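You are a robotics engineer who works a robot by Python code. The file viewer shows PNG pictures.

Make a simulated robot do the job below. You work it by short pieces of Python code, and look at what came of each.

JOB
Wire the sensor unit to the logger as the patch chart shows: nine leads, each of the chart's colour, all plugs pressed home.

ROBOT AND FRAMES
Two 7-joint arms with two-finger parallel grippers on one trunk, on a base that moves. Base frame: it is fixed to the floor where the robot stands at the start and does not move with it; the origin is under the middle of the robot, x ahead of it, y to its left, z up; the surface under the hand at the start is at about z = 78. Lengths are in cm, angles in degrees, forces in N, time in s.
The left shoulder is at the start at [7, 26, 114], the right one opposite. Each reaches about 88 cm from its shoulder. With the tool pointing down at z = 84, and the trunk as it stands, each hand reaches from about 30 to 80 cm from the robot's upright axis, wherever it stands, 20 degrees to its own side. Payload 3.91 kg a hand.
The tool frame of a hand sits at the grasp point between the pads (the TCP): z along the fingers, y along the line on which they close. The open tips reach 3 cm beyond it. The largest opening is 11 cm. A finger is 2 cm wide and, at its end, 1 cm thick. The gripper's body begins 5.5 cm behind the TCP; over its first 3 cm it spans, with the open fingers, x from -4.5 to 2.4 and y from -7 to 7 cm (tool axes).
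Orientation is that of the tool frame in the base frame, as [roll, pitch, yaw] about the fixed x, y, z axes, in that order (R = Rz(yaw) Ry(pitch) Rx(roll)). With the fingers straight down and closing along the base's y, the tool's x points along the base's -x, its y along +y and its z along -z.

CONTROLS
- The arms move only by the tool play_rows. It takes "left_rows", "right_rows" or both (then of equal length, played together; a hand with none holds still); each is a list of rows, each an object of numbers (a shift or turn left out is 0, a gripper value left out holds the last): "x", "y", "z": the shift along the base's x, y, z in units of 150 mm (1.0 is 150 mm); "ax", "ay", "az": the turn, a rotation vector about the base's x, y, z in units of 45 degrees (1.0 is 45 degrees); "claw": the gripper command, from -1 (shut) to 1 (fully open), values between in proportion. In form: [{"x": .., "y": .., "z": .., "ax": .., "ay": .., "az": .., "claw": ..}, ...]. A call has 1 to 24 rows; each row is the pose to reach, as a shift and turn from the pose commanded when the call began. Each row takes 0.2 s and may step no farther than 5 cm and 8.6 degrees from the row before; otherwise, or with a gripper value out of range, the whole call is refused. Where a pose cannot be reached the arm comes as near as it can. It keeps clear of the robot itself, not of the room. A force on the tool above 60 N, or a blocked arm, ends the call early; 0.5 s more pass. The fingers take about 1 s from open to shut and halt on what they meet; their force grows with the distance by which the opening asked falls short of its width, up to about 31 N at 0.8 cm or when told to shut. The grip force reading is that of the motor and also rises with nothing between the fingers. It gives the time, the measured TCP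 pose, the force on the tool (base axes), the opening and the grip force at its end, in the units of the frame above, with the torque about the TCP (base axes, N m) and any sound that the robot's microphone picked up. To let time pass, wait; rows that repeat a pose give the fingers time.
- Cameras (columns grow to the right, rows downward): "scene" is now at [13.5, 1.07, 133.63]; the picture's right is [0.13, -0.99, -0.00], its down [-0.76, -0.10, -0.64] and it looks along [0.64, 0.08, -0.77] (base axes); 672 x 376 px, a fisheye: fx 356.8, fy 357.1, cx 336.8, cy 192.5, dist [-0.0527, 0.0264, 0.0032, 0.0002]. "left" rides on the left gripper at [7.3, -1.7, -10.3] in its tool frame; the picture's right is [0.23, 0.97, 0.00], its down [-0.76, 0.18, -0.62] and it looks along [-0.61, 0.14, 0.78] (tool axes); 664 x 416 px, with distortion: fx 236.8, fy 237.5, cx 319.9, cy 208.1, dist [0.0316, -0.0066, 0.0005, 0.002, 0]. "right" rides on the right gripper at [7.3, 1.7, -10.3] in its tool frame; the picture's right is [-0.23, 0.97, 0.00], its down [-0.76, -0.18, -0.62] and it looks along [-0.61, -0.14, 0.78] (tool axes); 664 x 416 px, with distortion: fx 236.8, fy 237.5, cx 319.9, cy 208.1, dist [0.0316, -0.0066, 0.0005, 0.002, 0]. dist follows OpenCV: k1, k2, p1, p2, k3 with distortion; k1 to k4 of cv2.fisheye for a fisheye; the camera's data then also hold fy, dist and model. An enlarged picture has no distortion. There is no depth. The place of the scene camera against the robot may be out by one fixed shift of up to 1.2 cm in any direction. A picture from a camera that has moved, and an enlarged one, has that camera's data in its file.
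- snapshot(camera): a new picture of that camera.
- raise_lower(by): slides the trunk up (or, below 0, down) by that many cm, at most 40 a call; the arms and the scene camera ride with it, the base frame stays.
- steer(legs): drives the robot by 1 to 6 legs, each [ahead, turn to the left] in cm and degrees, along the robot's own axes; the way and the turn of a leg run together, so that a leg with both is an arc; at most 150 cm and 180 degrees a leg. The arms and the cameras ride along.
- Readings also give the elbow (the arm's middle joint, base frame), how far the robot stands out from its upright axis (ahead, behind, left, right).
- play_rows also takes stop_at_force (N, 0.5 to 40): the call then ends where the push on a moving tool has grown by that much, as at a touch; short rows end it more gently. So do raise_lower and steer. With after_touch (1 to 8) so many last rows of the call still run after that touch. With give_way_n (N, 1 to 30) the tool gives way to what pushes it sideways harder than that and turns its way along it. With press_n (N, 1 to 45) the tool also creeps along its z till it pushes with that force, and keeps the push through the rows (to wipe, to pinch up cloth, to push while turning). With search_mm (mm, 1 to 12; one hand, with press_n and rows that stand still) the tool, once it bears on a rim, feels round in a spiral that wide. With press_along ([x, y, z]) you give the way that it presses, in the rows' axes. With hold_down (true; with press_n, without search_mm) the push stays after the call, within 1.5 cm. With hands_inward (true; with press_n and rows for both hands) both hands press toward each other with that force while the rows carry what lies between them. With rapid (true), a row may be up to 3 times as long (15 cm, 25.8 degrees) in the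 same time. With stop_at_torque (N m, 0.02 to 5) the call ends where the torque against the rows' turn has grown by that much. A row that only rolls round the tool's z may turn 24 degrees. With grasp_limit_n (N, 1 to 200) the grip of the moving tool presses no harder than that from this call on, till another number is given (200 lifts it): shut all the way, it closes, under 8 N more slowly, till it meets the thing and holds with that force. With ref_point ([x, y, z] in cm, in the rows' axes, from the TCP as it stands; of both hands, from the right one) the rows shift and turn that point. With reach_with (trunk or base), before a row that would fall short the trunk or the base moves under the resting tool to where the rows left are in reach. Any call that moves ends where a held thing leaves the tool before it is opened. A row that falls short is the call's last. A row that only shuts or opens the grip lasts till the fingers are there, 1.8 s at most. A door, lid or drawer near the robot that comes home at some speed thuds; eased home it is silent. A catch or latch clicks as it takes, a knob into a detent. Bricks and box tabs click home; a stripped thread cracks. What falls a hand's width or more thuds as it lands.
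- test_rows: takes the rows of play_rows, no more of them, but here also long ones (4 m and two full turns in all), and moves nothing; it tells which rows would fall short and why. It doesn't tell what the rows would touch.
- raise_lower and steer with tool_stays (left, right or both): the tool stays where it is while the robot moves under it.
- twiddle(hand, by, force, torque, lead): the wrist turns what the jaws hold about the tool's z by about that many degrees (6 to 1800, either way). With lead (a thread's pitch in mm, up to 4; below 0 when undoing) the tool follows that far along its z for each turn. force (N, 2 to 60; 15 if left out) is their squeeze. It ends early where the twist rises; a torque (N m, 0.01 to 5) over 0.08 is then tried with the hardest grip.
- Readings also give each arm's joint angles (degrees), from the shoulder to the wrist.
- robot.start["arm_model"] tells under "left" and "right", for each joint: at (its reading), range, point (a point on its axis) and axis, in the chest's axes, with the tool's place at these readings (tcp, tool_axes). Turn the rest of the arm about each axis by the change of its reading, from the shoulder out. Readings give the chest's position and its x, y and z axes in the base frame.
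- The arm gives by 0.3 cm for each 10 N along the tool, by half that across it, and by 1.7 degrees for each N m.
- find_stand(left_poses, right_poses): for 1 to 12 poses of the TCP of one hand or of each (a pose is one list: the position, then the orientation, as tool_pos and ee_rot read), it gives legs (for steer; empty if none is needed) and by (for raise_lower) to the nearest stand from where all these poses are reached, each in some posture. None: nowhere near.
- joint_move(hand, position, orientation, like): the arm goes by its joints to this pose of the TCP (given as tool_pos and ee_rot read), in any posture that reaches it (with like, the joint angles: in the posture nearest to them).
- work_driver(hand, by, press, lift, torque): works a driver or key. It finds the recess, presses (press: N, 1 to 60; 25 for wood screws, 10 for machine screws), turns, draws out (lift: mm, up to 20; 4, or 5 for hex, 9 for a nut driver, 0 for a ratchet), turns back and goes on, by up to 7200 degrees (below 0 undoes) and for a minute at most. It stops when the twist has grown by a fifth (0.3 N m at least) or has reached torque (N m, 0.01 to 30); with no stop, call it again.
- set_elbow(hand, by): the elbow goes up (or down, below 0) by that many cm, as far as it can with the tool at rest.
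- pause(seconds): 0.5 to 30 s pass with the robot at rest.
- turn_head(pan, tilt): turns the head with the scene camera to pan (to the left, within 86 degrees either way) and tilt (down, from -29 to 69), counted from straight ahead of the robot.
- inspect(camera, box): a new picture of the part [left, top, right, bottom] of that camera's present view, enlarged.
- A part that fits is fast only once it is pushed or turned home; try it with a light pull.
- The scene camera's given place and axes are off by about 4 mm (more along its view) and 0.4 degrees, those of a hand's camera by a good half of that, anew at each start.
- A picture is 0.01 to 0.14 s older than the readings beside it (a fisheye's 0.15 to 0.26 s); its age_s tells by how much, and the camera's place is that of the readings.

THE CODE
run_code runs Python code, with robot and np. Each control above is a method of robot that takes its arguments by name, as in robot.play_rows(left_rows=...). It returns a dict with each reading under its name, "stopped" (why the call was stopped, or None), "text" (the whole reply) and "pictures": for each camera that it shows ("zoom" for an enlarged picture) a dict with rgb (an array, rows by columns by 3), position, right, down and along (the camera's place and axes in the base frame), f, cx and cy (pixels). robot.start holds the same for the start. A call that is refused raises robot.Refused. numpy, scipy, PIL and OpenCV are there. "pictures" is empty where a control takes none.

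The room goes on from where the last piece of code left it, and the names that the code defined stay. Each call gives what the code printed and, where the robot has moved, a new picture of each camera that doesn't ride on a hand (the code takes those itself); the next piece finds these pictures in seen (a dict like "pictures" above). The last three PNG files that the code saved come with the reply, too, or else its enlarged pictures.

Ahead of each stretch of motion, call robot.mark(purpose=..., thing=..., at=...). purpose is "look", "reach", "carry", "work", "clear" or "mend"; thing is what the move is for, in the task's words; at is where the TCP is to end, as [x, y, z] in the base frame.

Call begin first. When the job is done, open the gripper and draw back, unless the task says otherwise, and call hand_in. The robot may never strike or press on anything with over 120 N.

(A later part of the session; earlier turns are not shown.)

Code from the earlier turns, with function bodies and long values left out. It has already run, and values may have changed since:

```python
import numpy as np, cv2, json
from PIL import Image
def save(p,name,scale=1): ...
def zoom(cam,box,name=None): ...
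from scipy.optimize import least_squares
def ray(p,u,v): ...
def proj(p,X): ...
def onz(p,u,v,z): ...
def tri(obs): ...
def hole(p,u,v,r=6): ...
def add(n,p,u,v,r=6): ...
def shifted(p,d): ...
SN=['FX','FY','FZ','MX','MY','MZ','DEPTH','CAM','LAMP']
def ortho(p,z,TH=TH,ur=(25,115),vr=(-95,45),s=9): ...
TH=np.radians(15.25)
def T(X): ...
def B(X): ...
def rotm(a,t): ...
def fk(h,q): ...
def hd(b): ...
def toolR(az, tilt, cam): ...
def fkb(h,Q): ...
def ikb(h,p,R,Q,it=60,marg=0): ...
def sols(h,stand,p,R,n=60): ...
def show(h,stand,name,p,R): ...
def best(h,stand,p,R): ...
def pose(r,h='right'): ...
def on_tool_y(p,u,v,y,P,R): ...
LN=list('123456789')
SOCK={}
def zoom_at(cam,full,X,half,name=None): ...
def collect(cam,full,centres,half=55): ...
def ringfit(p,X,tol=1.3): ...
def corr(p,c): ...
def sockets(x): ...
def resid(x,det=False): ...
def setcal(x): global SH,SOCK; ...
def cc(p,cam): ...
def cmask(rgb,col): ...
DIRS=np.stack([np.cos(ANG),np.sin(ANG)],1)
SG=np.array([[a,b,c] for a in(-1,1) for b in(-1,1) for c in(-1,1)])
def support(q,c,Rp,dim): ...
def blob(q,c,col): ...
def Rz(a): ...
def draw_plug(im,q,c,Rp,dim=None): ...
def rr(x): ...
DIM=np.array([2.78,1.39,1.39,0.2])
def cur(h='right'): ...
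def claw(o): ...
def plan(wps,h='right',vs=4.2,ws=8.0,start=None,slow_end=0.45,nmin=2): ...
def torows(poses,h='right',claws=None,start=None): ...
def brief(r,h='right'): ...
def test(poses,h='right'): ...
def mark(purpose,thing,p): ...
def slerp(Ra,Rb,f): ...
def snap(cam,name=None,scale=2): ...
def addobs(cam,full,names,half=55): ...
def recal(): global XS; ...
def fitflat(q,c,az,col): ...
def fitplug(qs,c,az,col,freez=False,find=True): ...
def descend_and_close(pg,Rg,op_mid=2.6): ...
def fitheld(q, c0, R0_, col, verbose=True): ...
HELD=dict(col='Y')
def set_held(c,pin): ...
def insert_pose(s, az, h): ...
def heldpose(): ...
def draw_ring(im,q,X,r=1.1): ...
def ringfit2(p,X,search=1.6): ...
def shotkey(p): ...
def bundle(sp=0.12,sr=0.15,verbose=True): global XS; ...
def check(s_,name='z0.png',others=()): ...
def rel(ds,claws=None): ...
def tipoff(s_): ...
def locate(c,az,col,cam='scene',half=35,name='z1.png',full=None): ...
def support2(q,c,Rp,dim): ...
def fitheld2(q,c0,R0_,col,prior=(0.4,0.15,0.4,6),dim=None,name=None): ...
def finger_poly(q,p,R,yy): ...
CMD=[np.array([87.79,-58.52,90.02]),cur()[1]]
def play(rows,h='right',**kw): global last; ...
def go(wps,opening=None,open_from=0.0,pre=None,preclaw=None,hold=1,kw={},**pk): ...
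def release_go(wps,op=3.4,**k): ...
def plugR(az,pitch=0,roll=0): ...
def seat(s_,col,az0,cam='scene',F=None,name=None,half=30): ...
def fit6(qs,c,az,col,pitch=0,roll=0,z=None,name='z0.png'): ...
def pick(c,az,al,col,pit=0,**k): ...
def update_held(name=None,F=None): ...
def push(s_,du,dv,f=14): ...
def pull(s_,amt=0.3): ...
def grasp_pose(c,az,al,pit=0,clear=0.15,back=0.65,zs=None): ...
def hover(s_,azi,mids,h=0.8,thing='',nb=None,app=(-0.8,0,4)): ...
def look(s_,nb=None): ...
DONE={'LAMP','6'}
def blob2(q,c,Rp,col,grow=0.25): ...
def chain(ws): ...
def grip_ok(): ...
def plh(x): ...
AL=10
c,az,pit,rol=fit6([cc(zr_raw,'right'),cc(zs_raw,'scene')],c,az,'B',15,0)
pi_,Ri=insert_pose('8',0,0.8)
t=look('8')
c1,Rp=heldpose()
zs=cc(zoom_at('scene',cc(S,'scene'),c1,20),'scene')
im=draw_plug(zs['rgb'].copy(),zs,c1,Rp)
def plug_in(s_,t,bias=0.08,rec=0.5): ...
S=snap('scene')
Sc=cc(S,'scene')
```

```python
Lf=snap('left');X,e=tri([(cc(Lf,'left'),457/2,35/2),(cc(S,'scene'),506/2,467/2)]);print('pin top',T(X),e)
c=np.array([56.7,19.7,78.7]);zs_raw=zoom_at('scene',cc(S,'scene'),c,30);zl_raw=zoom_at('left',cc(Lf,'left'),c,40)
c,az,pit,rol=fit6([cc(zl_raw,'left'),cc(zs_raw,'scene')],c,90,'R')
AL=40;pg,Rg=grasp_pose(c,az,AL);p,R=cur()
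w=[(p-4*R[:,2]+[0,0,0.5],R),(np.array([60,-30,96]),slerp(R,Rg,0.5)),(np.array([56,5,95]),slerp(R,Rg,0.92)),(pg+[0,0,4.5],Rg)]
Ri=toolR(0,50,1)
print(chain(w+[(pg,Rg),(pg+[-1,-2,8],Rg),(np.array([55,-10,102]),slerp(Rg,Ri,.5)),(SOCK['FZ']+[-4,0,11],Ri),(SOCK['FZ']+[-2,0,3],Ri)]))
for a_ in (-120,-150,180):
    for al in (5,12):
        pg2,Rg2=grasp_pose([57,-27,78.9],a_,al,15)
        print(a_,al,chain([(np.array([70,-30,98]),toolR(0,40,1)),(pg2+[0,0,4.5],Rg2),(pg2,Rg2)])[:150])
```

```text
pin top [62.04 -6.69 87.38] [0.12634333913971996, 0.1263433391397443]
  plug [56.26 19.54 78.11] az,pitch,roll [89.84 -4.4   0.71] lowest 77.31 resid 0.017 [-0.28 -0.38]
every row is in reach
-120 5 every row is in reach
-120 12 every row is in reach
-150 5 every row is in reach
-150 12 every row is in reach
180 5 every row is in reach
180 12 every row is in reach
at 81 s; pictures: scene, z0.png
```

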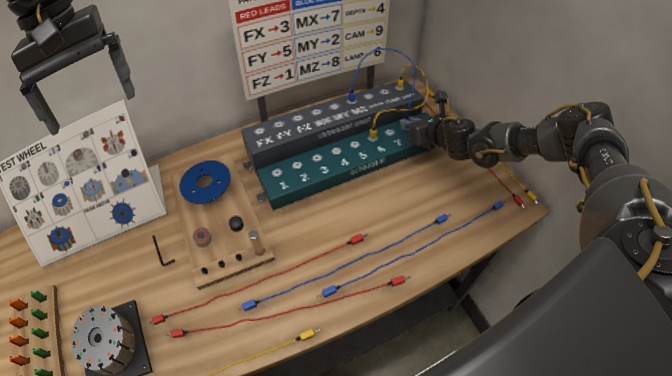

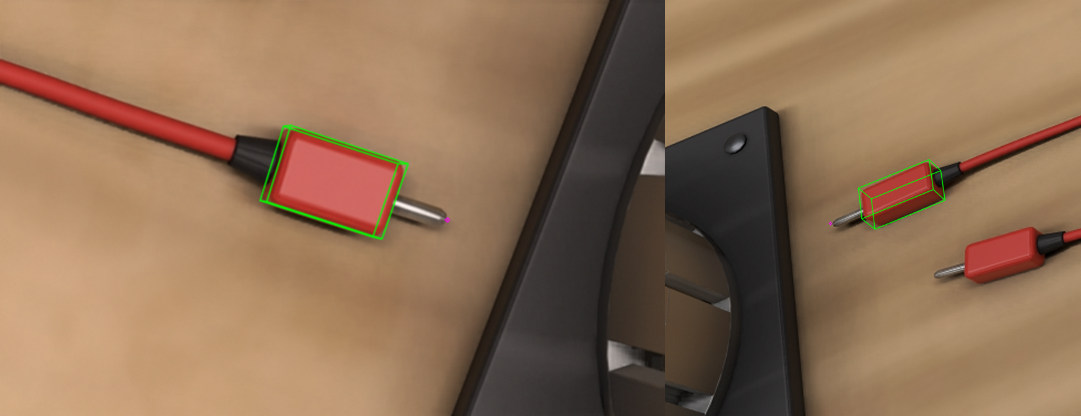

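```python
c=np.array([56.45,19.6,78.7]);az=90;pg,Rg=grasp_pose(c,az,AL)
mark('reach','red lead, first plug',pg)
w[-1]=(pg+[0,0,4.5],Rg);w[2]=(np.array([55.5,6,96]),slerp(R,Rg,0.95))
release_go(w,vs=4.6)
F=snap('right','r.png');zr_raw=zoom_at('right',cc(F,'right'),c,60)
def fit1(zr,c,az,col,pit=0,rol=0,extra=()):
    return fit6([cc(zr,'right')]+list(extra),c,az,col,pit,rol)
c,az,pit,rol=fit1(zr_raw,c,az,'R')
S=snap('scene');zoom_at('scene',cc(S,'scene'),np.array([84,-48,90.]),70,'z1.png');
```

```text
t 84.9 stop: None | tcp [ 59.3  -26.5   95.59] F [-0.03 -0.1   0.2 ] open 3.42 grip 0.1 
   q [85.6, 49.5, -96.8, 124.0, -66.4, -23.6, 31.6] elbow [ 44.58 -53.97 123.96] chest z 125.91
   >> right joints allow a turn about the tool's z of: [140.0, -200.0]
   meas-cmd [ 0.03  0.11 -0.41] [0.11 0.38 0.2 ]
t 87.9 stop: None | tcp [56.37 17.93 85.4 ] F [0.12 0.07 0.  ] open 3.42 grip 0.0 
   q [63.9, -3.2, -92.9, 74.6, -41.7, -10.5, 64.3] elbow [ 51.24 -22.06 109.72] chest z 126.44
   >> right joints allow a turn about the tool's z of: [140.0, -270.0]
   meas-cmd [-0.08  0.28 -0.19] [0.3  0.15 0.28]
   rows 26
  plug [56.4  19.5  78.55] az,pitch,roll [89.9   0.64 -0.01] lowest 77.84 resid 0.007 []
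at 88 s; pictures: scene, r.png, z0.png, z1.png
```

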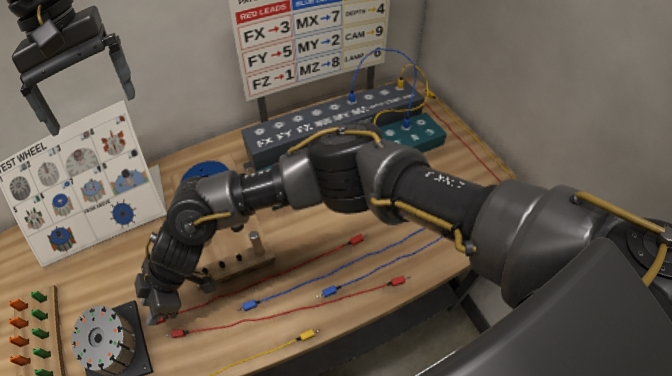

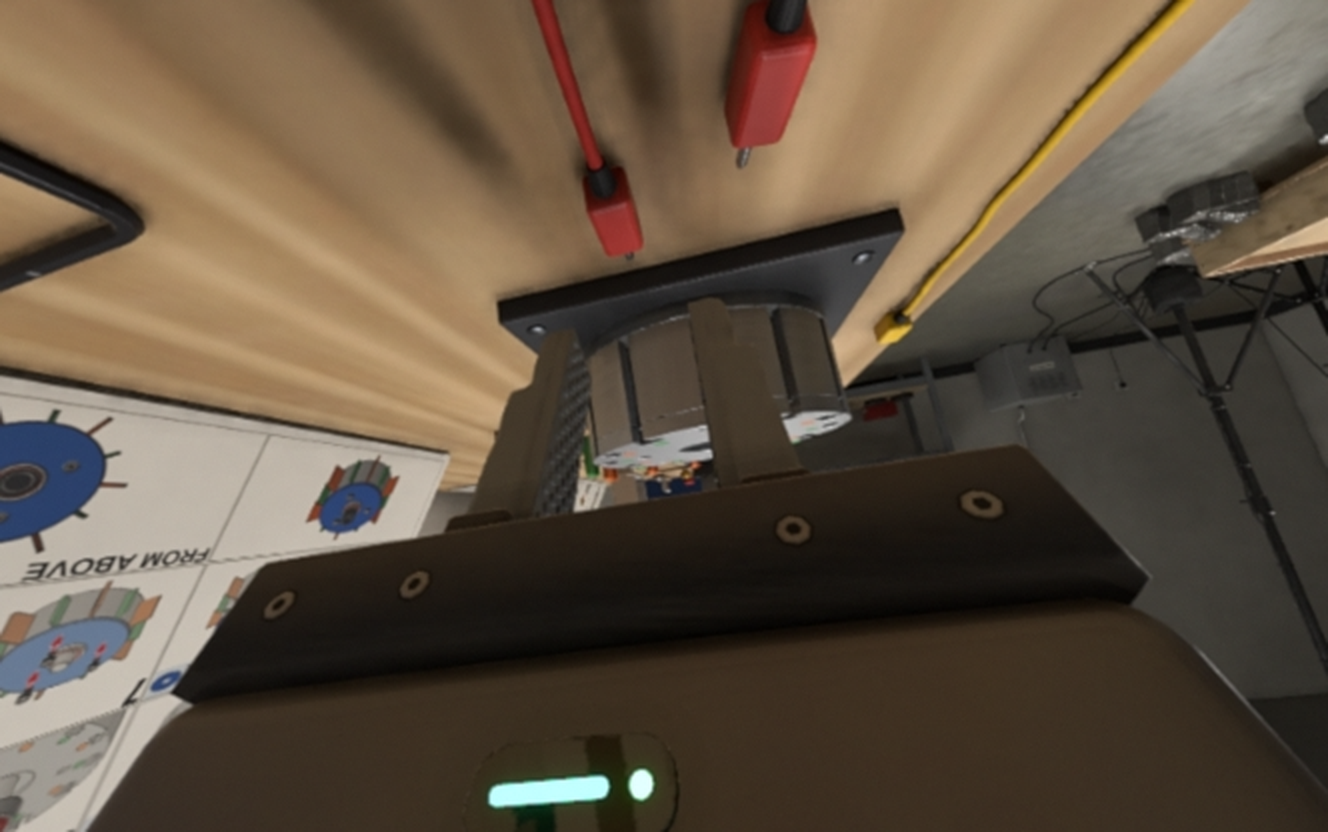

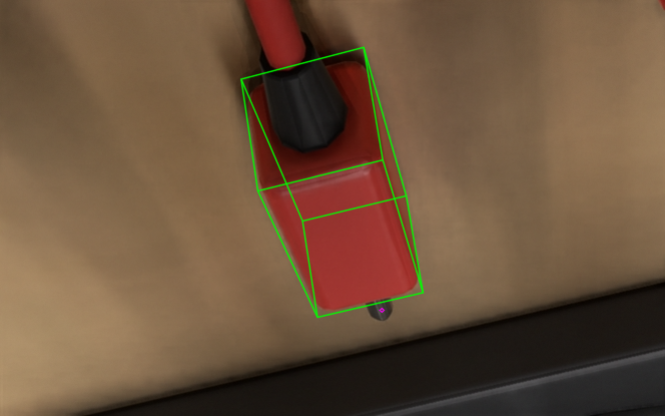

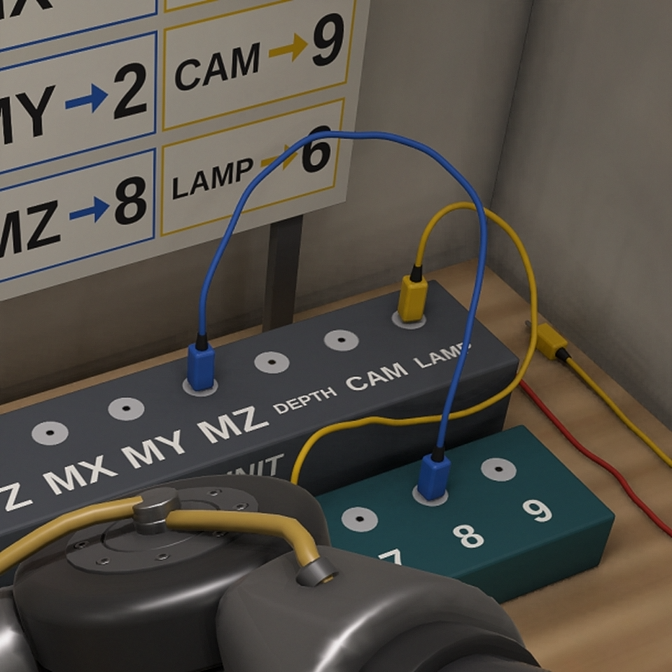

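```python
def hover(s_,azi,mids,h=0.8,thing='',nb=None,app=(-0.8,0,4),**k):
    p,R=cur();pi_,Ri=insert_pose(s_,azi,h)
    mark('carry',thing,insert_pose(s_,azi,-1.4)[0])
    r=go([(np.array(m[:3],float),slerp(R,Ri,m[3])) for m in mids]+[(pi_+app,Ri),(pi_,Ri)],**k)
    if r is None: return None
    return look(s_,nb)
mark('reach','red lead, first plug',grasp_pose(c,az,AL)[0])
pick(c,az,AL,'R',0)
if grip_ok():
    p,R=cur()
    t=hover('FZ',0,[(*(p+[-0.5,-2,9]),0.03),(56,-8,101,0.45),(70,-25,101,0.9)],thing='red lead to FZ',app=(-2,0,5),vs=4.7,ws=8.3,hold=1)
    S=snap('scene');zoom_at('scene',cc(S,'scene'),np.array([68,-25,82.]),100,'z1.png')
```

```text
t 89.7 stop: None | tcp [56.39 17.55 80.92] F [-0.6  -0.67  0.1 ] open 1.27 grip 31.0 
   q [60.0, -3.9, -94.8, 68.9, -37.7, -9.2, 59.0] elbow [ 50.09 -21.49 107.  ] chest z 126.44
   >> right joints allow a turn about the tool's z of: [150.0, -270.0]
   meas-cmd [-0.05  0.19 -0.3 ] [0.31 0.26 0.18]
   off the aim [ 0.   -0.   -0.17]
  held centre [0.04 0.   3.07] pin [-0.76  0.    0.64] phi 49.9
  in hand: centre [0.31 0.15 1.91] pin [-0.71  0.    0.7 ] shift [ 0.27  0.15 -1.16  4.63] resid 0.025 n 23
  phi 45.3 finger corner behind face -0.30
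at 90 s; pictures: scene, z0.png
```

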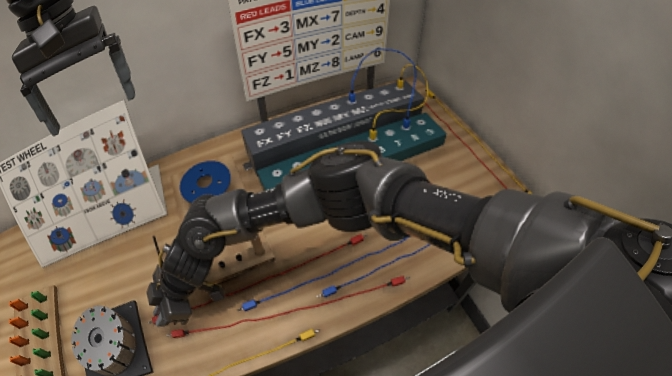

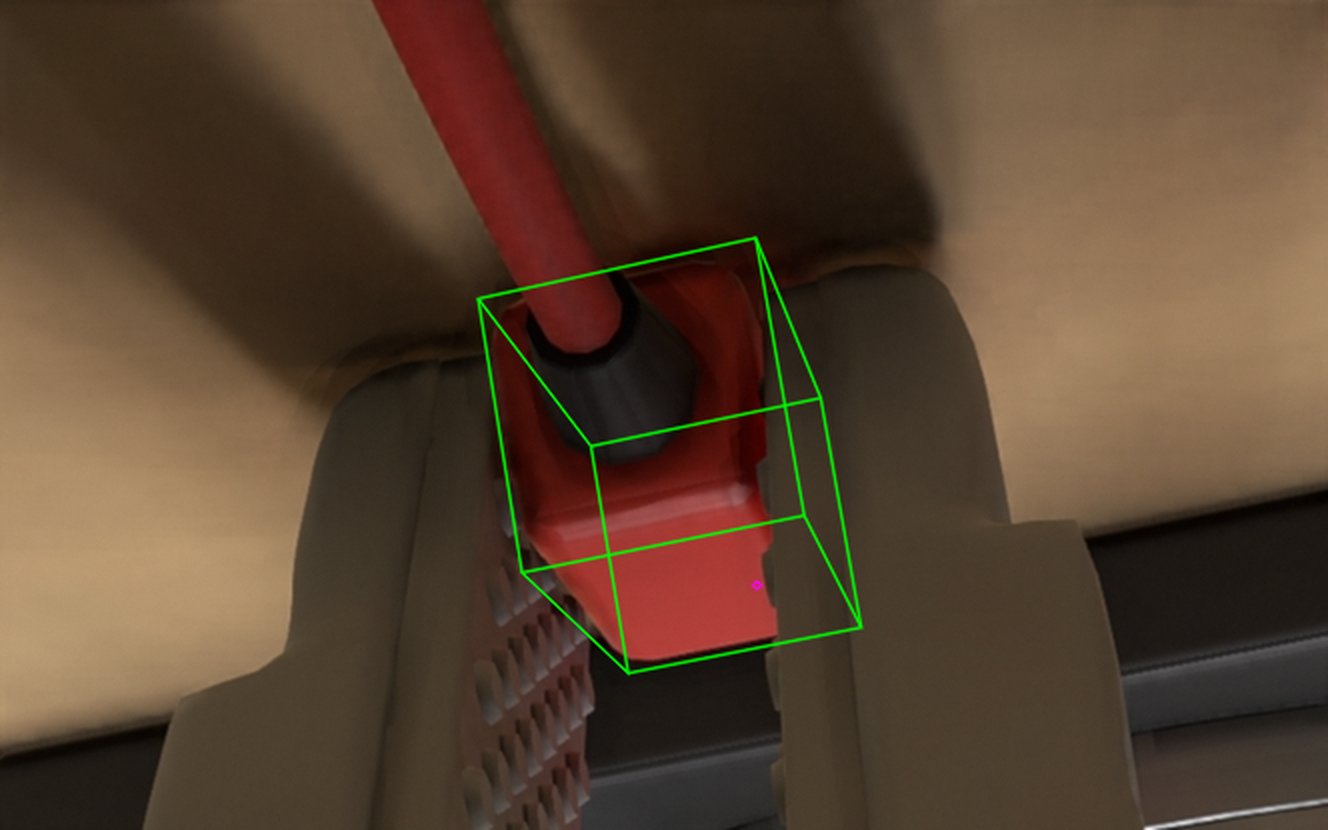

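```python
HELD['c']=np.array([0.15,0,2.93]);HELD['a']=np.array([-np.sin(np.radians(50)),0,np.cos(np.radians(50))])
Lf=snap('left');c1,Rp=heldpose();ql=cc(zoom_at('left',cc(Lf,'left'),c1,40),'left');Image.fromarray(draw_plug(ql['rgb'].copy(),ql,c1,Rp)).save('z1.png')
```

```text
at 90 s; pictures: z1.png
```

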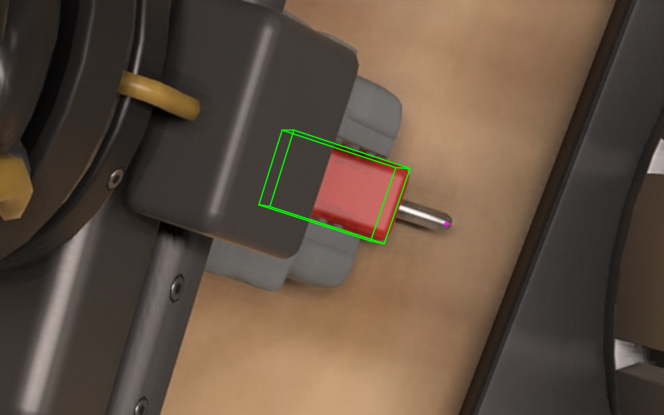

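```python
def pick(c,az,al,col,pit=0,**k):
    pg,Rg=grasp_pose(c,az,al,pit,**k);p0,R0_=cur()
    off=(CMD[0]-p0)*0.7;Ro=slerp(np.eye(3),CMD[1]@R0_.T,0.7);pt=pg+off;Rt=Ro@Rg
    poses=[(np.r_[pt[:2]+(CMD[0]-pt)[:2]*max(0,f*2-1),pt[2]+(CMD[0][2]-pt[2])*f],slerp(Rt,CMD[1],max(0,f*2-1))) for f in (0.72,0.4,0.17,0.05,0,0)]
    play(torows(poses+[(pt,Rt)],claws=[None]*6+[-1],start=CMD));print('   off the aim',cur()[0]-pg)
    HELD['col']=col;set_held(c,plugR(az,pit)[:,0]);HELD['c']+=[0.12,0.02,-0.15]
    F=snap('right');c1,Rp=heldpose();q=cc(zoom_at('right',cc(F,'right'),c1,60),'right');Image.fromarray(draw_plug(q['rgb'].copy(),q,c1,Rp)).save('pick.png')
p,R=cur()
t=hover('FZ',0,[(*(p+[-0.5,-2,9]),0.03),(56,-8,101,0.45),(70,-25,101,0.9)],thing='red lead to FZ',app=(-2,0,5),vs=4.7,ws=8.3,hold=1)
S=snap('scene');zoom_at('scene',cc(S,'scene'),np.array([68,-25,82.]),100,'z1.png');
```

```text
t 94.5 stop: None | tcp [ 87.63 -28.13  91.64] F [ 0.17 -0.15  0.  ] open 1.27 grip 30.7 
   q [83.6, 28.2, -115.8, 69.6, -22.4, -29.1, -54.5] elbow [ 51.93 -42.65 120.58] chest z 126.18
   >> right joints allow a turn about the tool's z of: [360.0, -140.0]
   meas-cmd [-0.07 -0.09 -0.39] [-0.06  0.1  -0.13]
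   rows 22
  in hand: centre [-0.16  0.07  3.03] pin [-0.72 -0.    0.69] shift [-0.31  0.07  0.1   3.6 ] resid 0.013 n 18
  phi 46.4 finger corner behind face 0.81
  socket FY seen off by [-0.14 -0.11]
  socket MX seen off by [-0.12 -0.08]
  socket FX seen off by [-0.14 -0.12]
  TIP - SOCKET [ 0.11 -0.07  0.11]
at 95 s; pictures: scene, r.png, z0.png, z1.png
```

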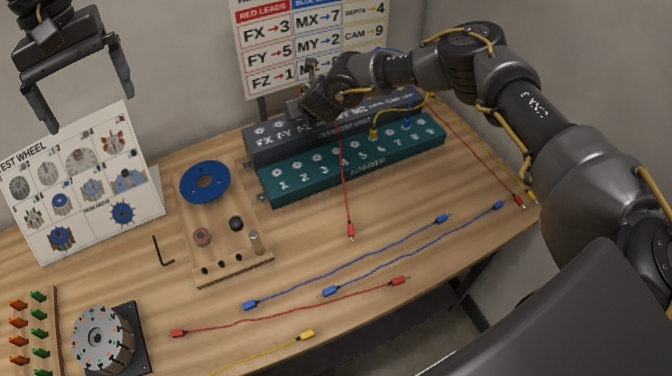

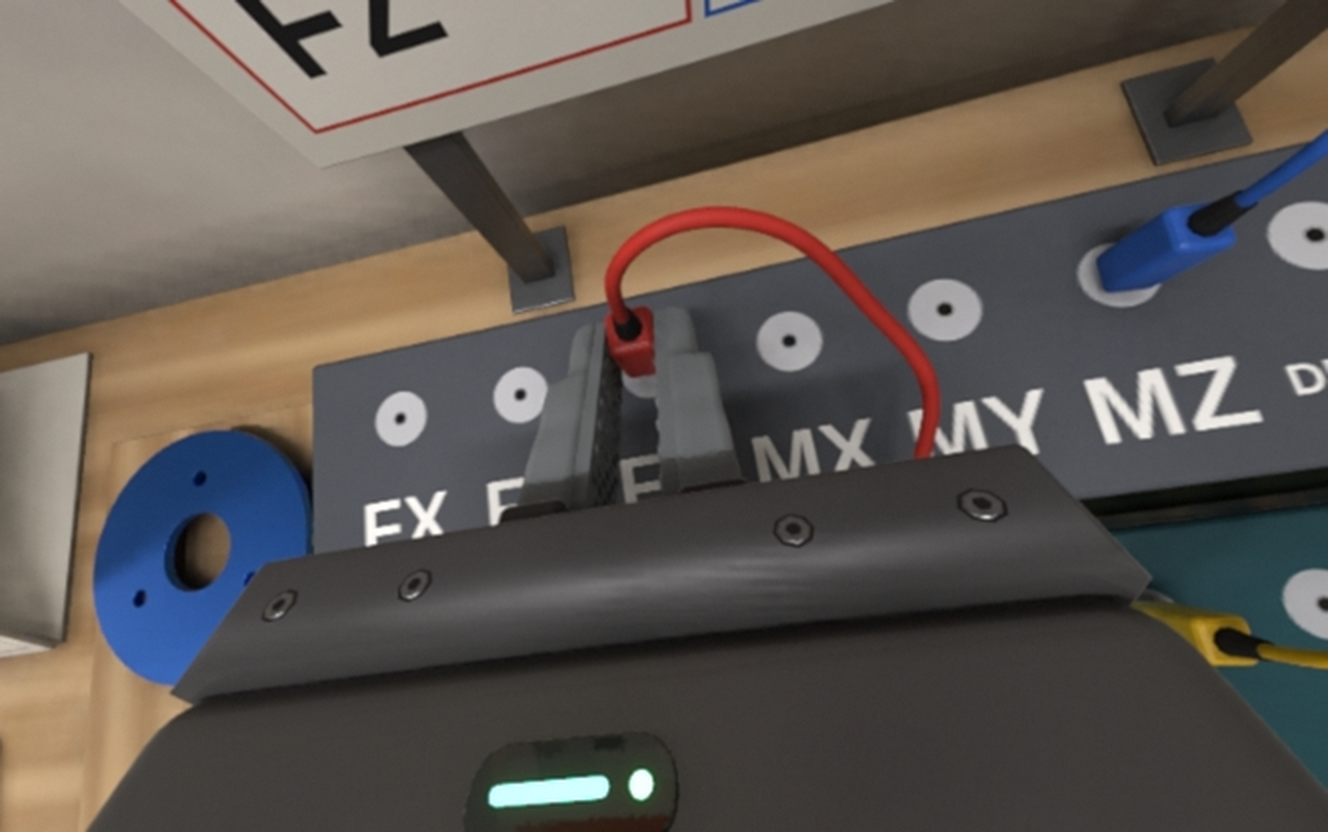

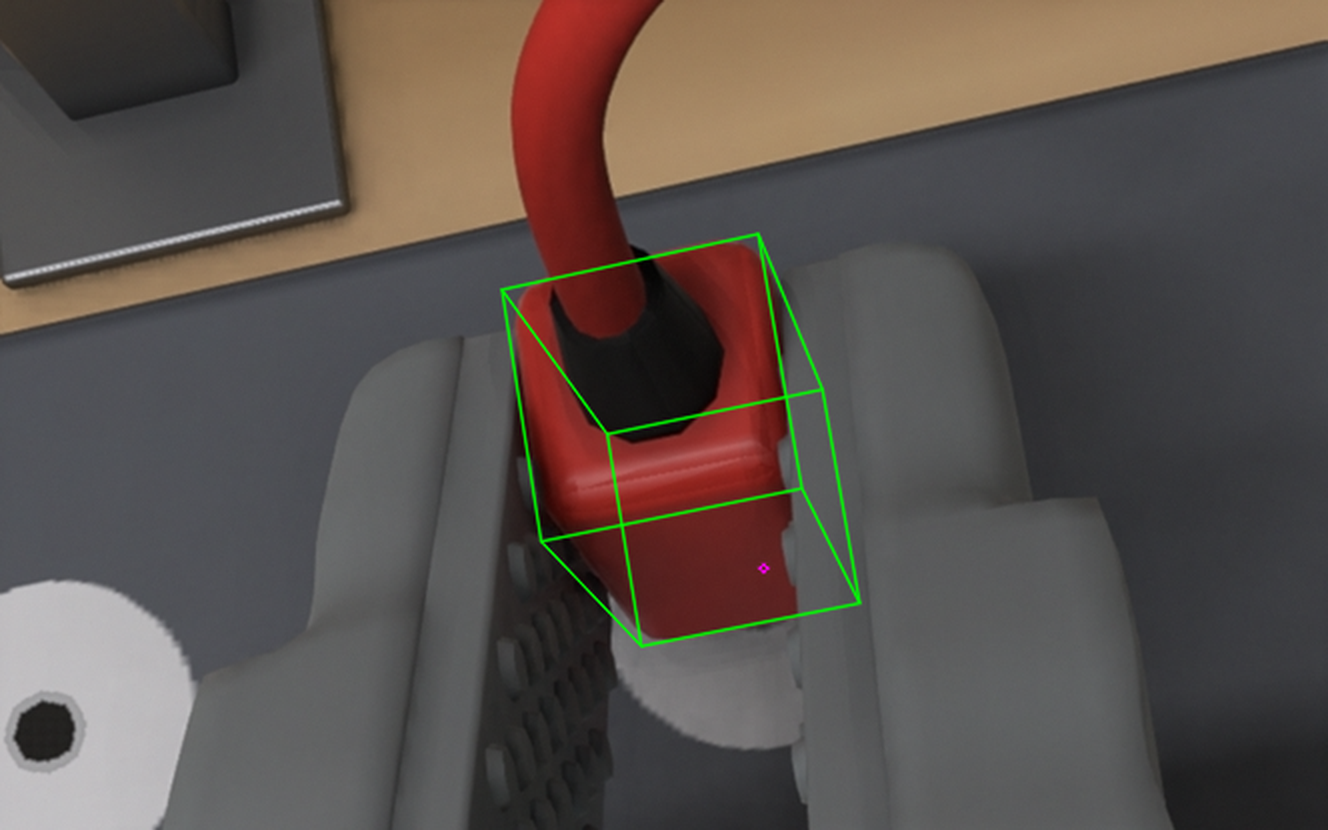

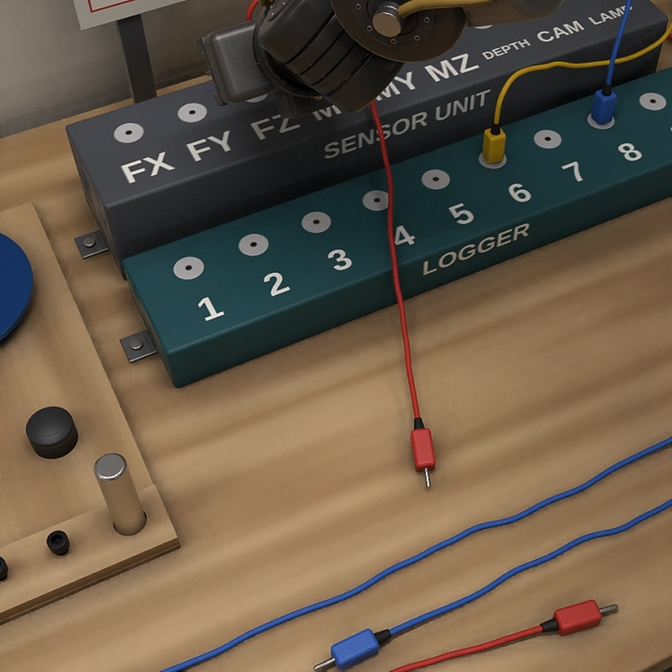

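```python
CIRC=np.stack([np.zeros(24),np.cos(np.linspace(0,2*np.pi,24,endpoint=False)),np.sin(np.linspace(0,2*np.pi,24,endpoint=False))],1)
REL=[0.47,0.28]
def relief_pts(q,c,Rp): return proj(q,B(c+np.r_[CIRC*REL[0]+[-1.39,0,0],CIRC*REL[1]+[-2.39,0,0]]@Rp.T))
def fitheld2(q,c0,R0_,col,prior=(0.4,0.15,0.4,6),dim=None,name=None):
    p,R=cur();x=np.zeros(4);dim=DIM if dim is None else dim
    poly=finger_poly(q,p,R,0.5);sc=q['f']/np.dot(B(c0)-q['position'],q['along'])
    m=cv2.morphologyEx(cmask(q['rgb'],col),cv2.MORPH_OPEN,np.ones((3,3),np.uint8))
    hsv=cv2.cvtColor(q['rgb'].astype(np.uint8),cv2.COLOR_RGB2HSV);dark=((1-cv2.morphologyEx(m,cv2.MORPH_CLOSE,np.ones((3,3),np.uint8)))&(hsv[...,2]<90)).astype(np.uint8)
    def pl(x): return c0+R@x[:3],rotm(R[:,1],np.radians(x[3]))@R0_
    for grow in (0.4,0.2,0.12):
        c,Rp=pl(x)
        hm=np.zeros_like(m);cv2.fillConvexPoly(hm,cv2.convexHull(np.int32(proj(q,B(c+(SG*(dim[:3]/2+grow))@Rp.T)))),1)
        cut=np.zeros_like(m);a=proj(q,B(np.array([c-Rp[:,0]*2.3,c-Rp[:,0]*5])));cv2.line(cut,tuple(np.int32(a[0])),tuple(np.int32(a[1])),1,int(sc*0.75))
        n,lab,st,ce=cv2.connectedComponentsWithStats(m&hm&(1-cut));pts=np.argwhere(lab==1+np.argmax(st[1:,4]))[:,::-1].astype(float);h=(pts@DIRS.T).max(0)+0.4
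        _,sp=support2(q,c,Rp,dim);cutd=cv2.dilate(cut,np.ones((5,5),np.uint8))
        ok=np.array([cv2.pointPolygonTest(poly,(float(a_),float(b_)),True)<-1 and not cutd[int(np.clip(b_,0,m.shape[0]-1)),int(np.clip(a_,0,m.shape[1]-1))] for a_,b_ in sp])
        # relief: the dark patch enclosed by the plug's colour
        hb=np.zeros_like(m);cv2.fillConvexPoly(hb,cv2.convexHull(np.int32(pts)),1);hb=cv2.erode(hb,np.ones((5,5),np.uint8))
        dm=cv2.morphologyEx(dark&hb,cv2.MORPH_OPEN,np.ones((5,5),np.uint8));n,lab,st,ce=cv2.connectedComponentsWithStats(dm)
        okr=np.zeros(36,bool);hr=np.zeros(36)
        if n>1:
            k=1+np.argmax(st[1:,4]);pr=np.argwhere(lab==k)[:,::-1].astype(float);hr=(pr@DIRS.T).max(0)+0.4
            dn=proj(q,B(c+Rp[:,0]))[0]-proj(q,B(c-Rp[:,0]))[0];okr=(DIRS@(dn/np.linalg.norm(dn))>0.1)&(st[k,4]>0.25*sc*sc)
        f=lambda x:np.r_[((support(q,*pl(x),dim)-h)/sc/0.02)[ok],(((relief_pts(q,*pl(x))@DIRS.T).max(0)-hr)/sc/0.03)[okr],x/prior]
        s=least_squares(f,x,loss='soft_l1');x=s.x
    c,Rp=pl(x);print('  in hand: centre',R.T@(c-p),'shift',x,'resid %.3f'%(np.abs(s.fun[:ok.sum()]).mean()*0.02),'n',ok.sum(),'relief',okr.sum(),'%.3f'%(np.mean(s.fun[ok.sum():-4])*0.03 if okr.any() else 0))
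    if name:
        im=draw_plug(q['rgb'].copy(),q,c,Rp);cv2.polylines(im,[cv2.convexHull(np.int32(relief_pts(q,c,Rp)*8))],True,(255,255,0),1,cv2.LINE_AA,3)
        Image.fromarray(im).resize((996,622),Image.LANCZOS).save(name)
    return c,Rp
HELD['c']=np.array([0.15,0,2.93]);HELD['a']=np.array([-np.sin(np.radians(50)),0,np.cos(np.radians(50))])
t=look('FZ')
Lf=snap('left');c1,Rp=heldpose();ql=cc(zoom_at('left',cc(Lf,'left'),c1,40),'left');im=draw_plug(ql['rgb'].copy(),ql,c1,Rp);draw_ring(im,ql,SOCK['FZ']);draw_ring(im,ql,SOCK['FY']);Image.fromarray(im).save('z1.png')
```

```text
in hand: centre [-0.41 -0.03  3.59] shift [-0.56 -0.03  0.66 -1.43] resid 0.014 n 19 relief 17 0.013
  phi 51.4 finger corner behind face 1.31
  socket FY seen off by [-0.14 -0.11]
  socket MX seen off by [-0.12 -0.08]
  socket FX seen off by [-0.14 -0.12]
  TIP - SOCKET [ 0.13  0.03 -0.44]
at 95 s; pictures: r.png, z0.png, z1.png
```

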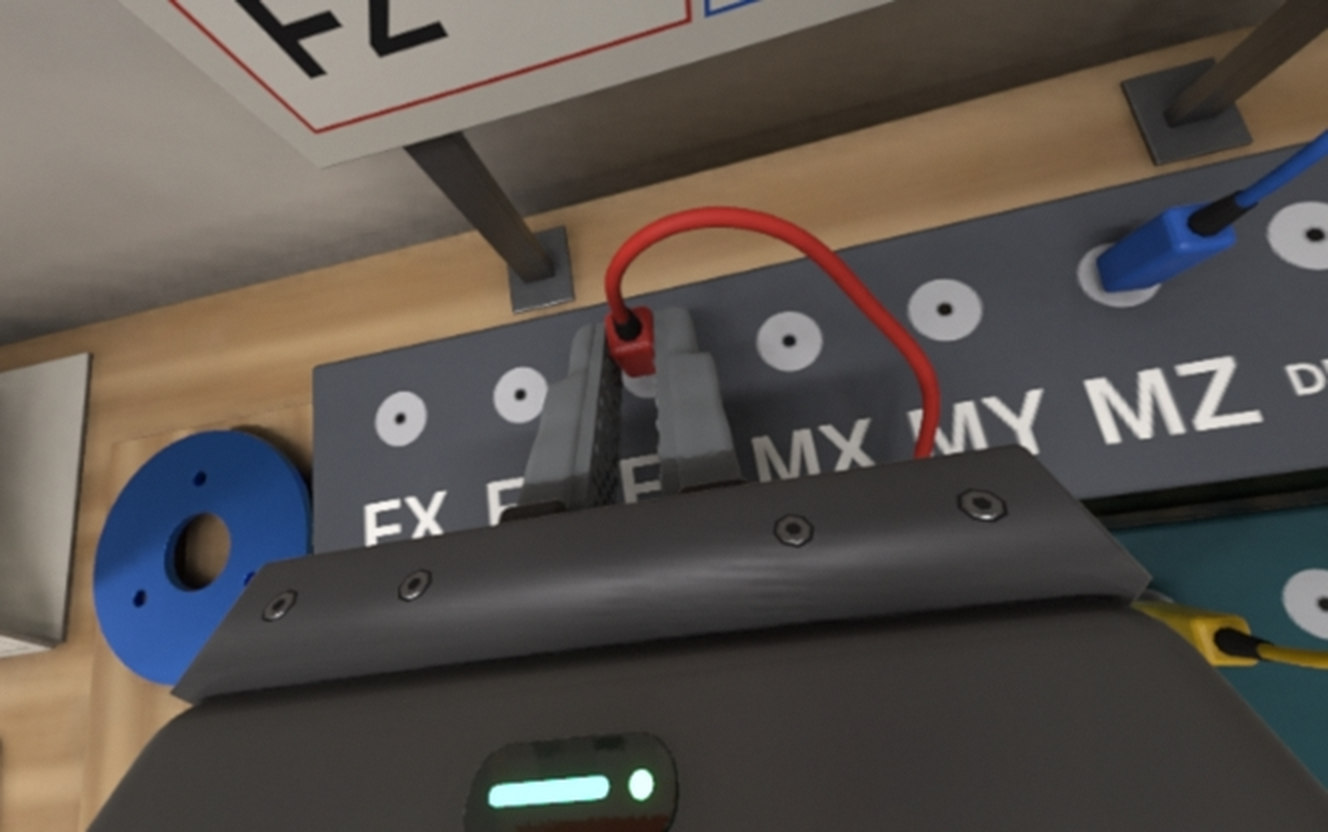

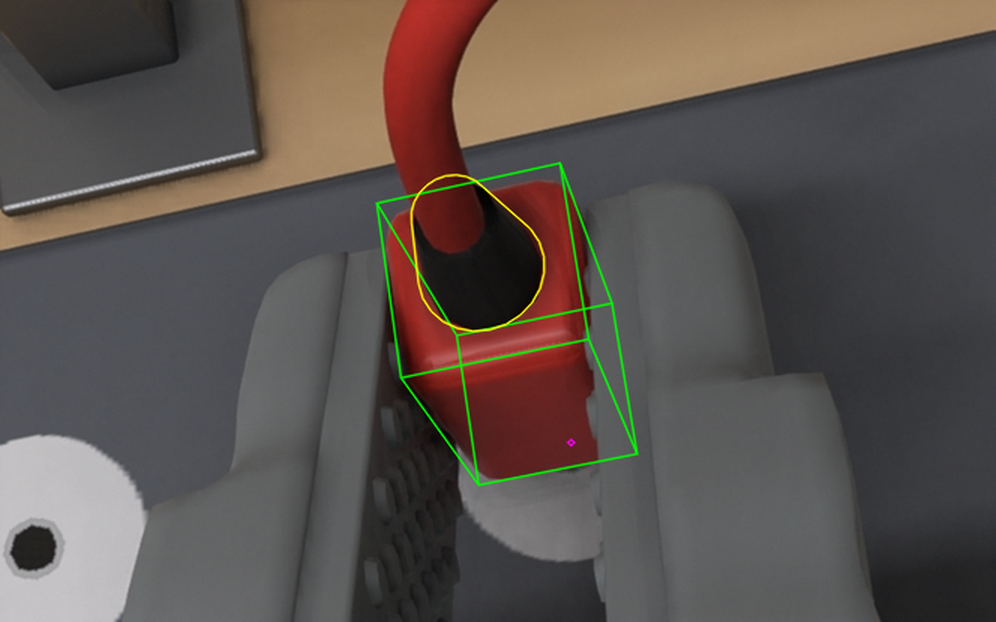

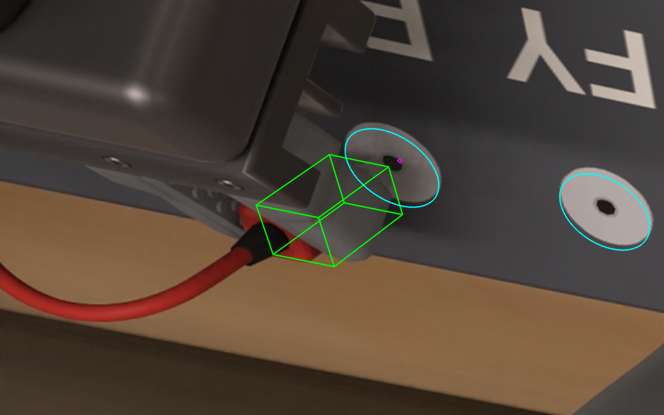

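```python
def fitheld2(q,c0,R0_,col,prior=None,dim=None,name=None):
    p,R=cur();x=np.zeros(6);dim=DIM
    poly=finger_poly(q,p,R,0.5);sc=q['f']/np.dot(B(c0)-q['position'],q['along'])
    vd=R.T@(c0-T(q['position']));vd/=np.linalg.norm(vd)
    m=cv2.morphologyEx(cmask(q['rgb'],col),cv2.MORPH_OPEN,np.ones((3,3),np.uint8))
    hsv=cv2.cvtColor(q['rgb'].astype(np.uint8),cv2.COLOR_RGB2HSV);dark=((1-cv2.morphologyEx(m,cv2.MORPH_CLOSE,np.ones((3,3),np.uint8)))&(hsv[...,2]<90)).astype(np.uint8)
    def pl(x): return c0+R@x[:3],rotm(R[:,1],np.radians(x[3]))@R0_
    for grow in (0.4,0.2,0.12):
        c,Rp=pl(x)
        hm=np.zeros_like(m);cv2.fillConvexPoly(hm,cv2.convexHull(np.int32(proj(q,B(c+(SG*(dim[:3]/2+grow))@Rp.T)))),1)
        cut=np.zeros_like(m);a=proj(q,B(np.array([c-Rp[:,0]*2.3,c-Rp[:,0]*5])));cv2.line(cut,tuple(np.int32(a[0])),tuple(np.int32(a[1])),1,int(sc*0.75))
        n,lab,st,ce=cv2.connectedComponentsWithStats(m&hm&(1-cut));pts=np.argwhere(lab==1+np.argmax(st[1:,4]))[:,::-1].astype(float);h=(pts@DIRS.T).max(0)+0.4
        _,sp=support2(q,c,Rp,dim);cutd=cv2.dilate(cut,np.ones((5,5),np.uint8))
        ok=np.array([cv2.pointPolygonTest(poly,(float(a_),float(b_)),True)<-1 and not cutd[int(np.clip(b_,0,m.shape[0]-1)),int(np.clip(a_,0,m.shape[1]-1))] for a_,b_ in sp])
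        hb=np.zeros_like(m);cv2.fillConvexPoly(hb,cv2.convexHull(np.int32(pts)),1);hb=cv2.erode(hb,np.ones((5,5),np.uint8))
        dm=cv2.morphologyEx(dark&hb,cv2.MORPH_OPEN,np.ones((5,5),np.uint8));n,lab,st,ce=cv2.connectedComponentsWithStats(dm)
        okr=np.zeros(36,bool);hr=np.zeros(36)
        if n>1:
            k=1+np.argmax(st[1:,4]);pr=np.argwhere(lab==k)[:,::-1].astype(float);hr=(pr@DIRS.T).max(0)+0.4
            dn=proj(q,B(c+Rp[:,0]))[0]-proj(q,B(c-Rp[:,0]))[0];okr=(DIRS@(dn/np.linalg.norm(dn))>-0.1)&(st[k,4]>0.25*sc*sc)
        f=lambda x:np.r_[(((support(q,*pl(x),dim)-h)/sc+x[4])/0.02)[ok],((((relief_pts(q,*pl(x))@DIRS.T).max(0)-hr)/sc+x[5])/0.03)[okr],x[:3]/0.3,x[:3]@vd/0.04,x[3]/2.0,x[4]/0.02,x[5]/0.02]
        s=least_squares(f,x,loss='soft_l1');x=s.x
    c,Rp=pl(x);print('  in hand: centre',R.T@(c-p),'shift',x,'resid %.3f'%(np.abs(s.fun[:ok.sum()+okr.sum()]).mean()*0.02),'n',ok.sum(),'relief',okr.sum())
    if name:
        im=draw_plug(q['rgb'].copy(),q,c,Rp);cv2.polylines(im,[cv2.convexHull(np.int32(relief_pts(q,c,Rp)*8))],True,(255,255,0),1,cv2.LINE_AA,3)
        Image.fromarray(im).resize((996,622),Image.LANCZOS).save(name)
    return c,Rp
def look(s_,nb=None):
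    F=snap('right','r.png',1.5);update_held('z0.png',F)
    row=LN if s_ in LN else SN;i=row.index(s_)
    nb=[row[j] for j in (i-1,i+1,i-2,i+2) if 0<=j<9 and row[j] not in DONE][:3] if nb is None else nb
    new=addobs('right',F,nb,60)
    e=[T(onz(cc(o[2],'right'),*o[4],SOCK[o[3]][2]))-SOCK[o[3]] for o in new];e=[x for x in e if np.linalg.norm(x)<0.5]
    e=np.mean(e,0) if e else np.zeros(3);t=tipoff(s_)-e;print('  TIP - SOCKET',t)
    return t
HELD['c']=np.array([0.1,0,3.0]);HELD['a']=np.array([-np.sin(np.radians(50)),0,np.cos(np.radians(50))])
t=look('FZ')
```

```text
in hand: centre [-0.06  0.08  2.93] shift [-0.16  0.08 -0.07  0.75 -0.02 -0.07] resid 0.006 n 19 relief 19
  phi 49.3 finger corner behind face 0.64
  socket FY seen off by [-0.14 -0.11]
  socket MX seen off by [-0.12 -0.08]
  socket FX seen off by [-0.14 -0.12]
  TIP - SOCKET [-0.04 -0.08  0.25]
at 95 s; pictures: r.png, z0.png
```

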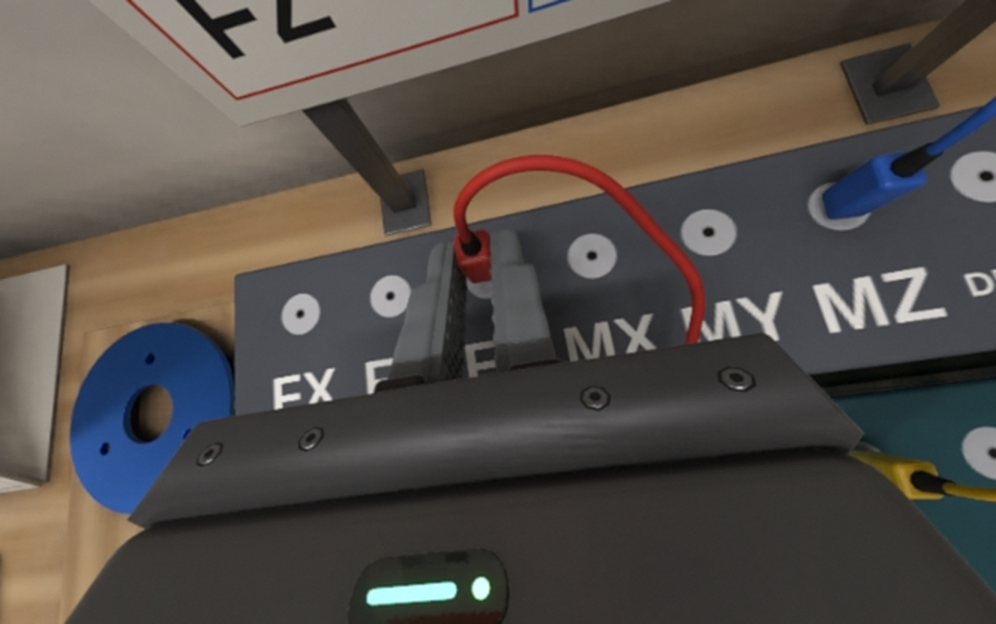

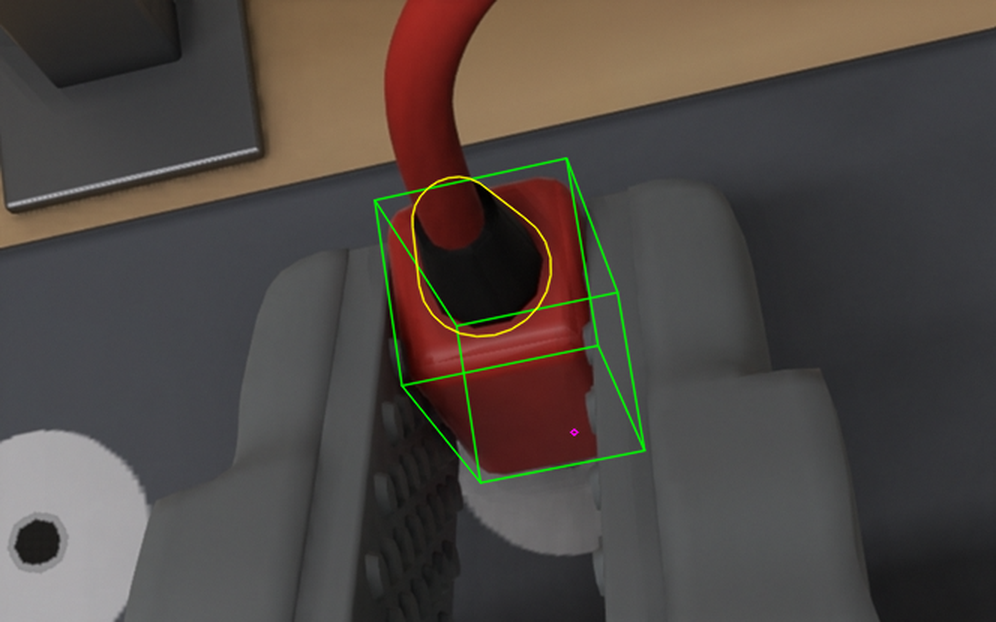

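```python
REL[0]=0.41
ok=plug_in('FZ',t)
S=snap('scene');c=T(onz(cc(S,'scene'),351,230,78.8));zs_raw=zoom_at('scene',cc(S,'scene'),c,30)
c,az,pit,rol=fit6([cc(zs_raw,'scene')],c,170,'R',pitch=10,name='z1.png')
```

```text
t 97.0 stop: None | tcp [ 87.79 -27.97  89.83] F [-1.72 -2.12 12.8 ] open 1.26 grip 31.2 
   q [82.0, 26.5, -117.9, 66.6, -19.3, -28.5, -54.2] elbow [ 52.45 -41.97 119.52] chest z 126.1
   >> right joints allow a turn about the tool's z of: [360.0, -140.0]
   >> heard: snap
   meas-cmd [-0.03  0.    0.35] [-0.   -0.4  -0.25]
  tip-socket [ 0.02 -0.02 -1.54]
t 97.8 stop: None | tcp [ 87.84 -27.97  89.86] F [-2.13 -0.97 -1.  ] open 1.26 grip 31.4 
   q [82.4, 26.7, -117.7, 67.1, -20.4, -28.2, -54.0] elbow [ 52.29 -41.54 119.99] chest z 126.05
   >> right joints allow a turn about the tool's z of: [360.0, -140.0]
   meas-cmd [ 0.02  0.   -0.33] [-0.06  0.3  -0.13]
  pull 1.0 N, plug rose 0.00
  plug [ 58.97 -26.79  78.75] az,pitch,roll [160.15  -4.23  -0.26] lowest 77.96 resid 0.016 []
at 98 s; pictures: scene, z1.png
```

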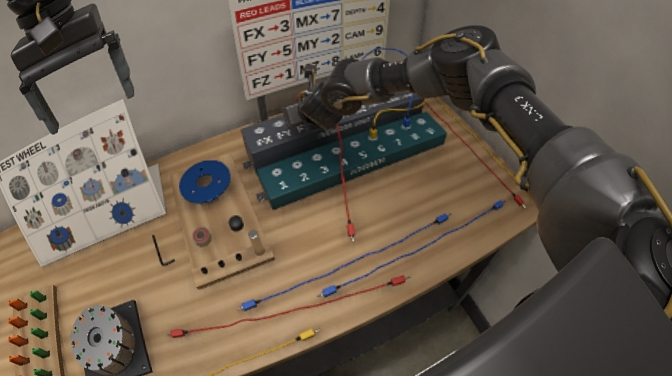

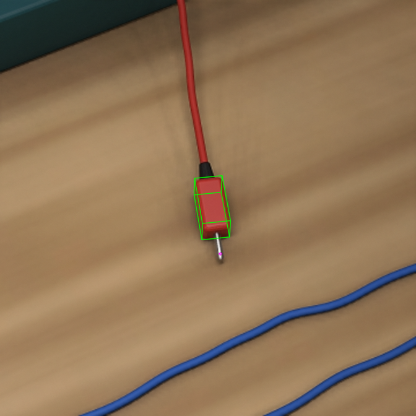

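```python
def best_al(c,az,pit,mid,als=(25,20,16,12,8),f=0.55):
    p,R=cur()
    for al in als:
        pg,Rg=grasp_pose(c,az,al+4,pit)
        w=[(p-4*R[:,2]+[0,0,1],R),(np.array(mid,float),slerp(R,Rg,f)),(pg+[0,0,4.5],Rg),(pg,Rg)]
        if 'every row is in reach' in chain(w): return al
def to_plug(c,az,al,pit,col,mid,f=0.55,thing='',op=3.6,**k):
    pg,Rg=grasp_pose(c,az,al,pit);p,R=cur();mark('reach',thing,pg)
    mids=[(np.array(m[:3],float),slerp(R,Rg,m[3])) for m in mid]
    r=release_go([(p-4*R[:,2]+[0,0,1],R)]+mids+[(pg+[0,0,4.5],Rg)],op=3.2,opening=op,open_from=0.5,**k)
    if r is None: return None
    F=snap('right','r.png',1.5);zr=zoom_at('right',cc(F,'right'),c,60)
    return fit1(zr,c,az,col,pit)
AL=best_al(c,az,10,(70,-28,99));print(AL)
if AL:
    c,az,pit,rol=to_plug(c,az,min(AL,20),10,'R',[(70,-28,99,0.55)],thing='red lead, second plug',ws=7.5)
    S=snap('scene');zoom_at('scene',cc(S,'scene'),np.array([78,-30,88.]),80,'z1.png')
```

```text
25
t 101.6 stop: None | tcp [ 60.24 -27.12  85.42] F [0.69 0.64 0.1 ] open 3.6 grip 0.1 
   q [84.1, 29.1, -114.0, 79.6, -69.4, 18.8, -19.4] elbow [ 51.63 -43.04 121.75] chest z 126.36
   >> right joints allow a turn about the tool's z of: [190.0, -160.0]
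   meas-cmd [ 0.15  0.08 -0.39] [0.14 0.38 0.  ]
   rows 16
  plug [ 58.72 -26.65  78.86] az,pitch,roll [161.28  10.85   0.15] lowest 77.95 resid 0.008 []
at 102 s; pictures: scene, r.png, z0.png, z1.png
```

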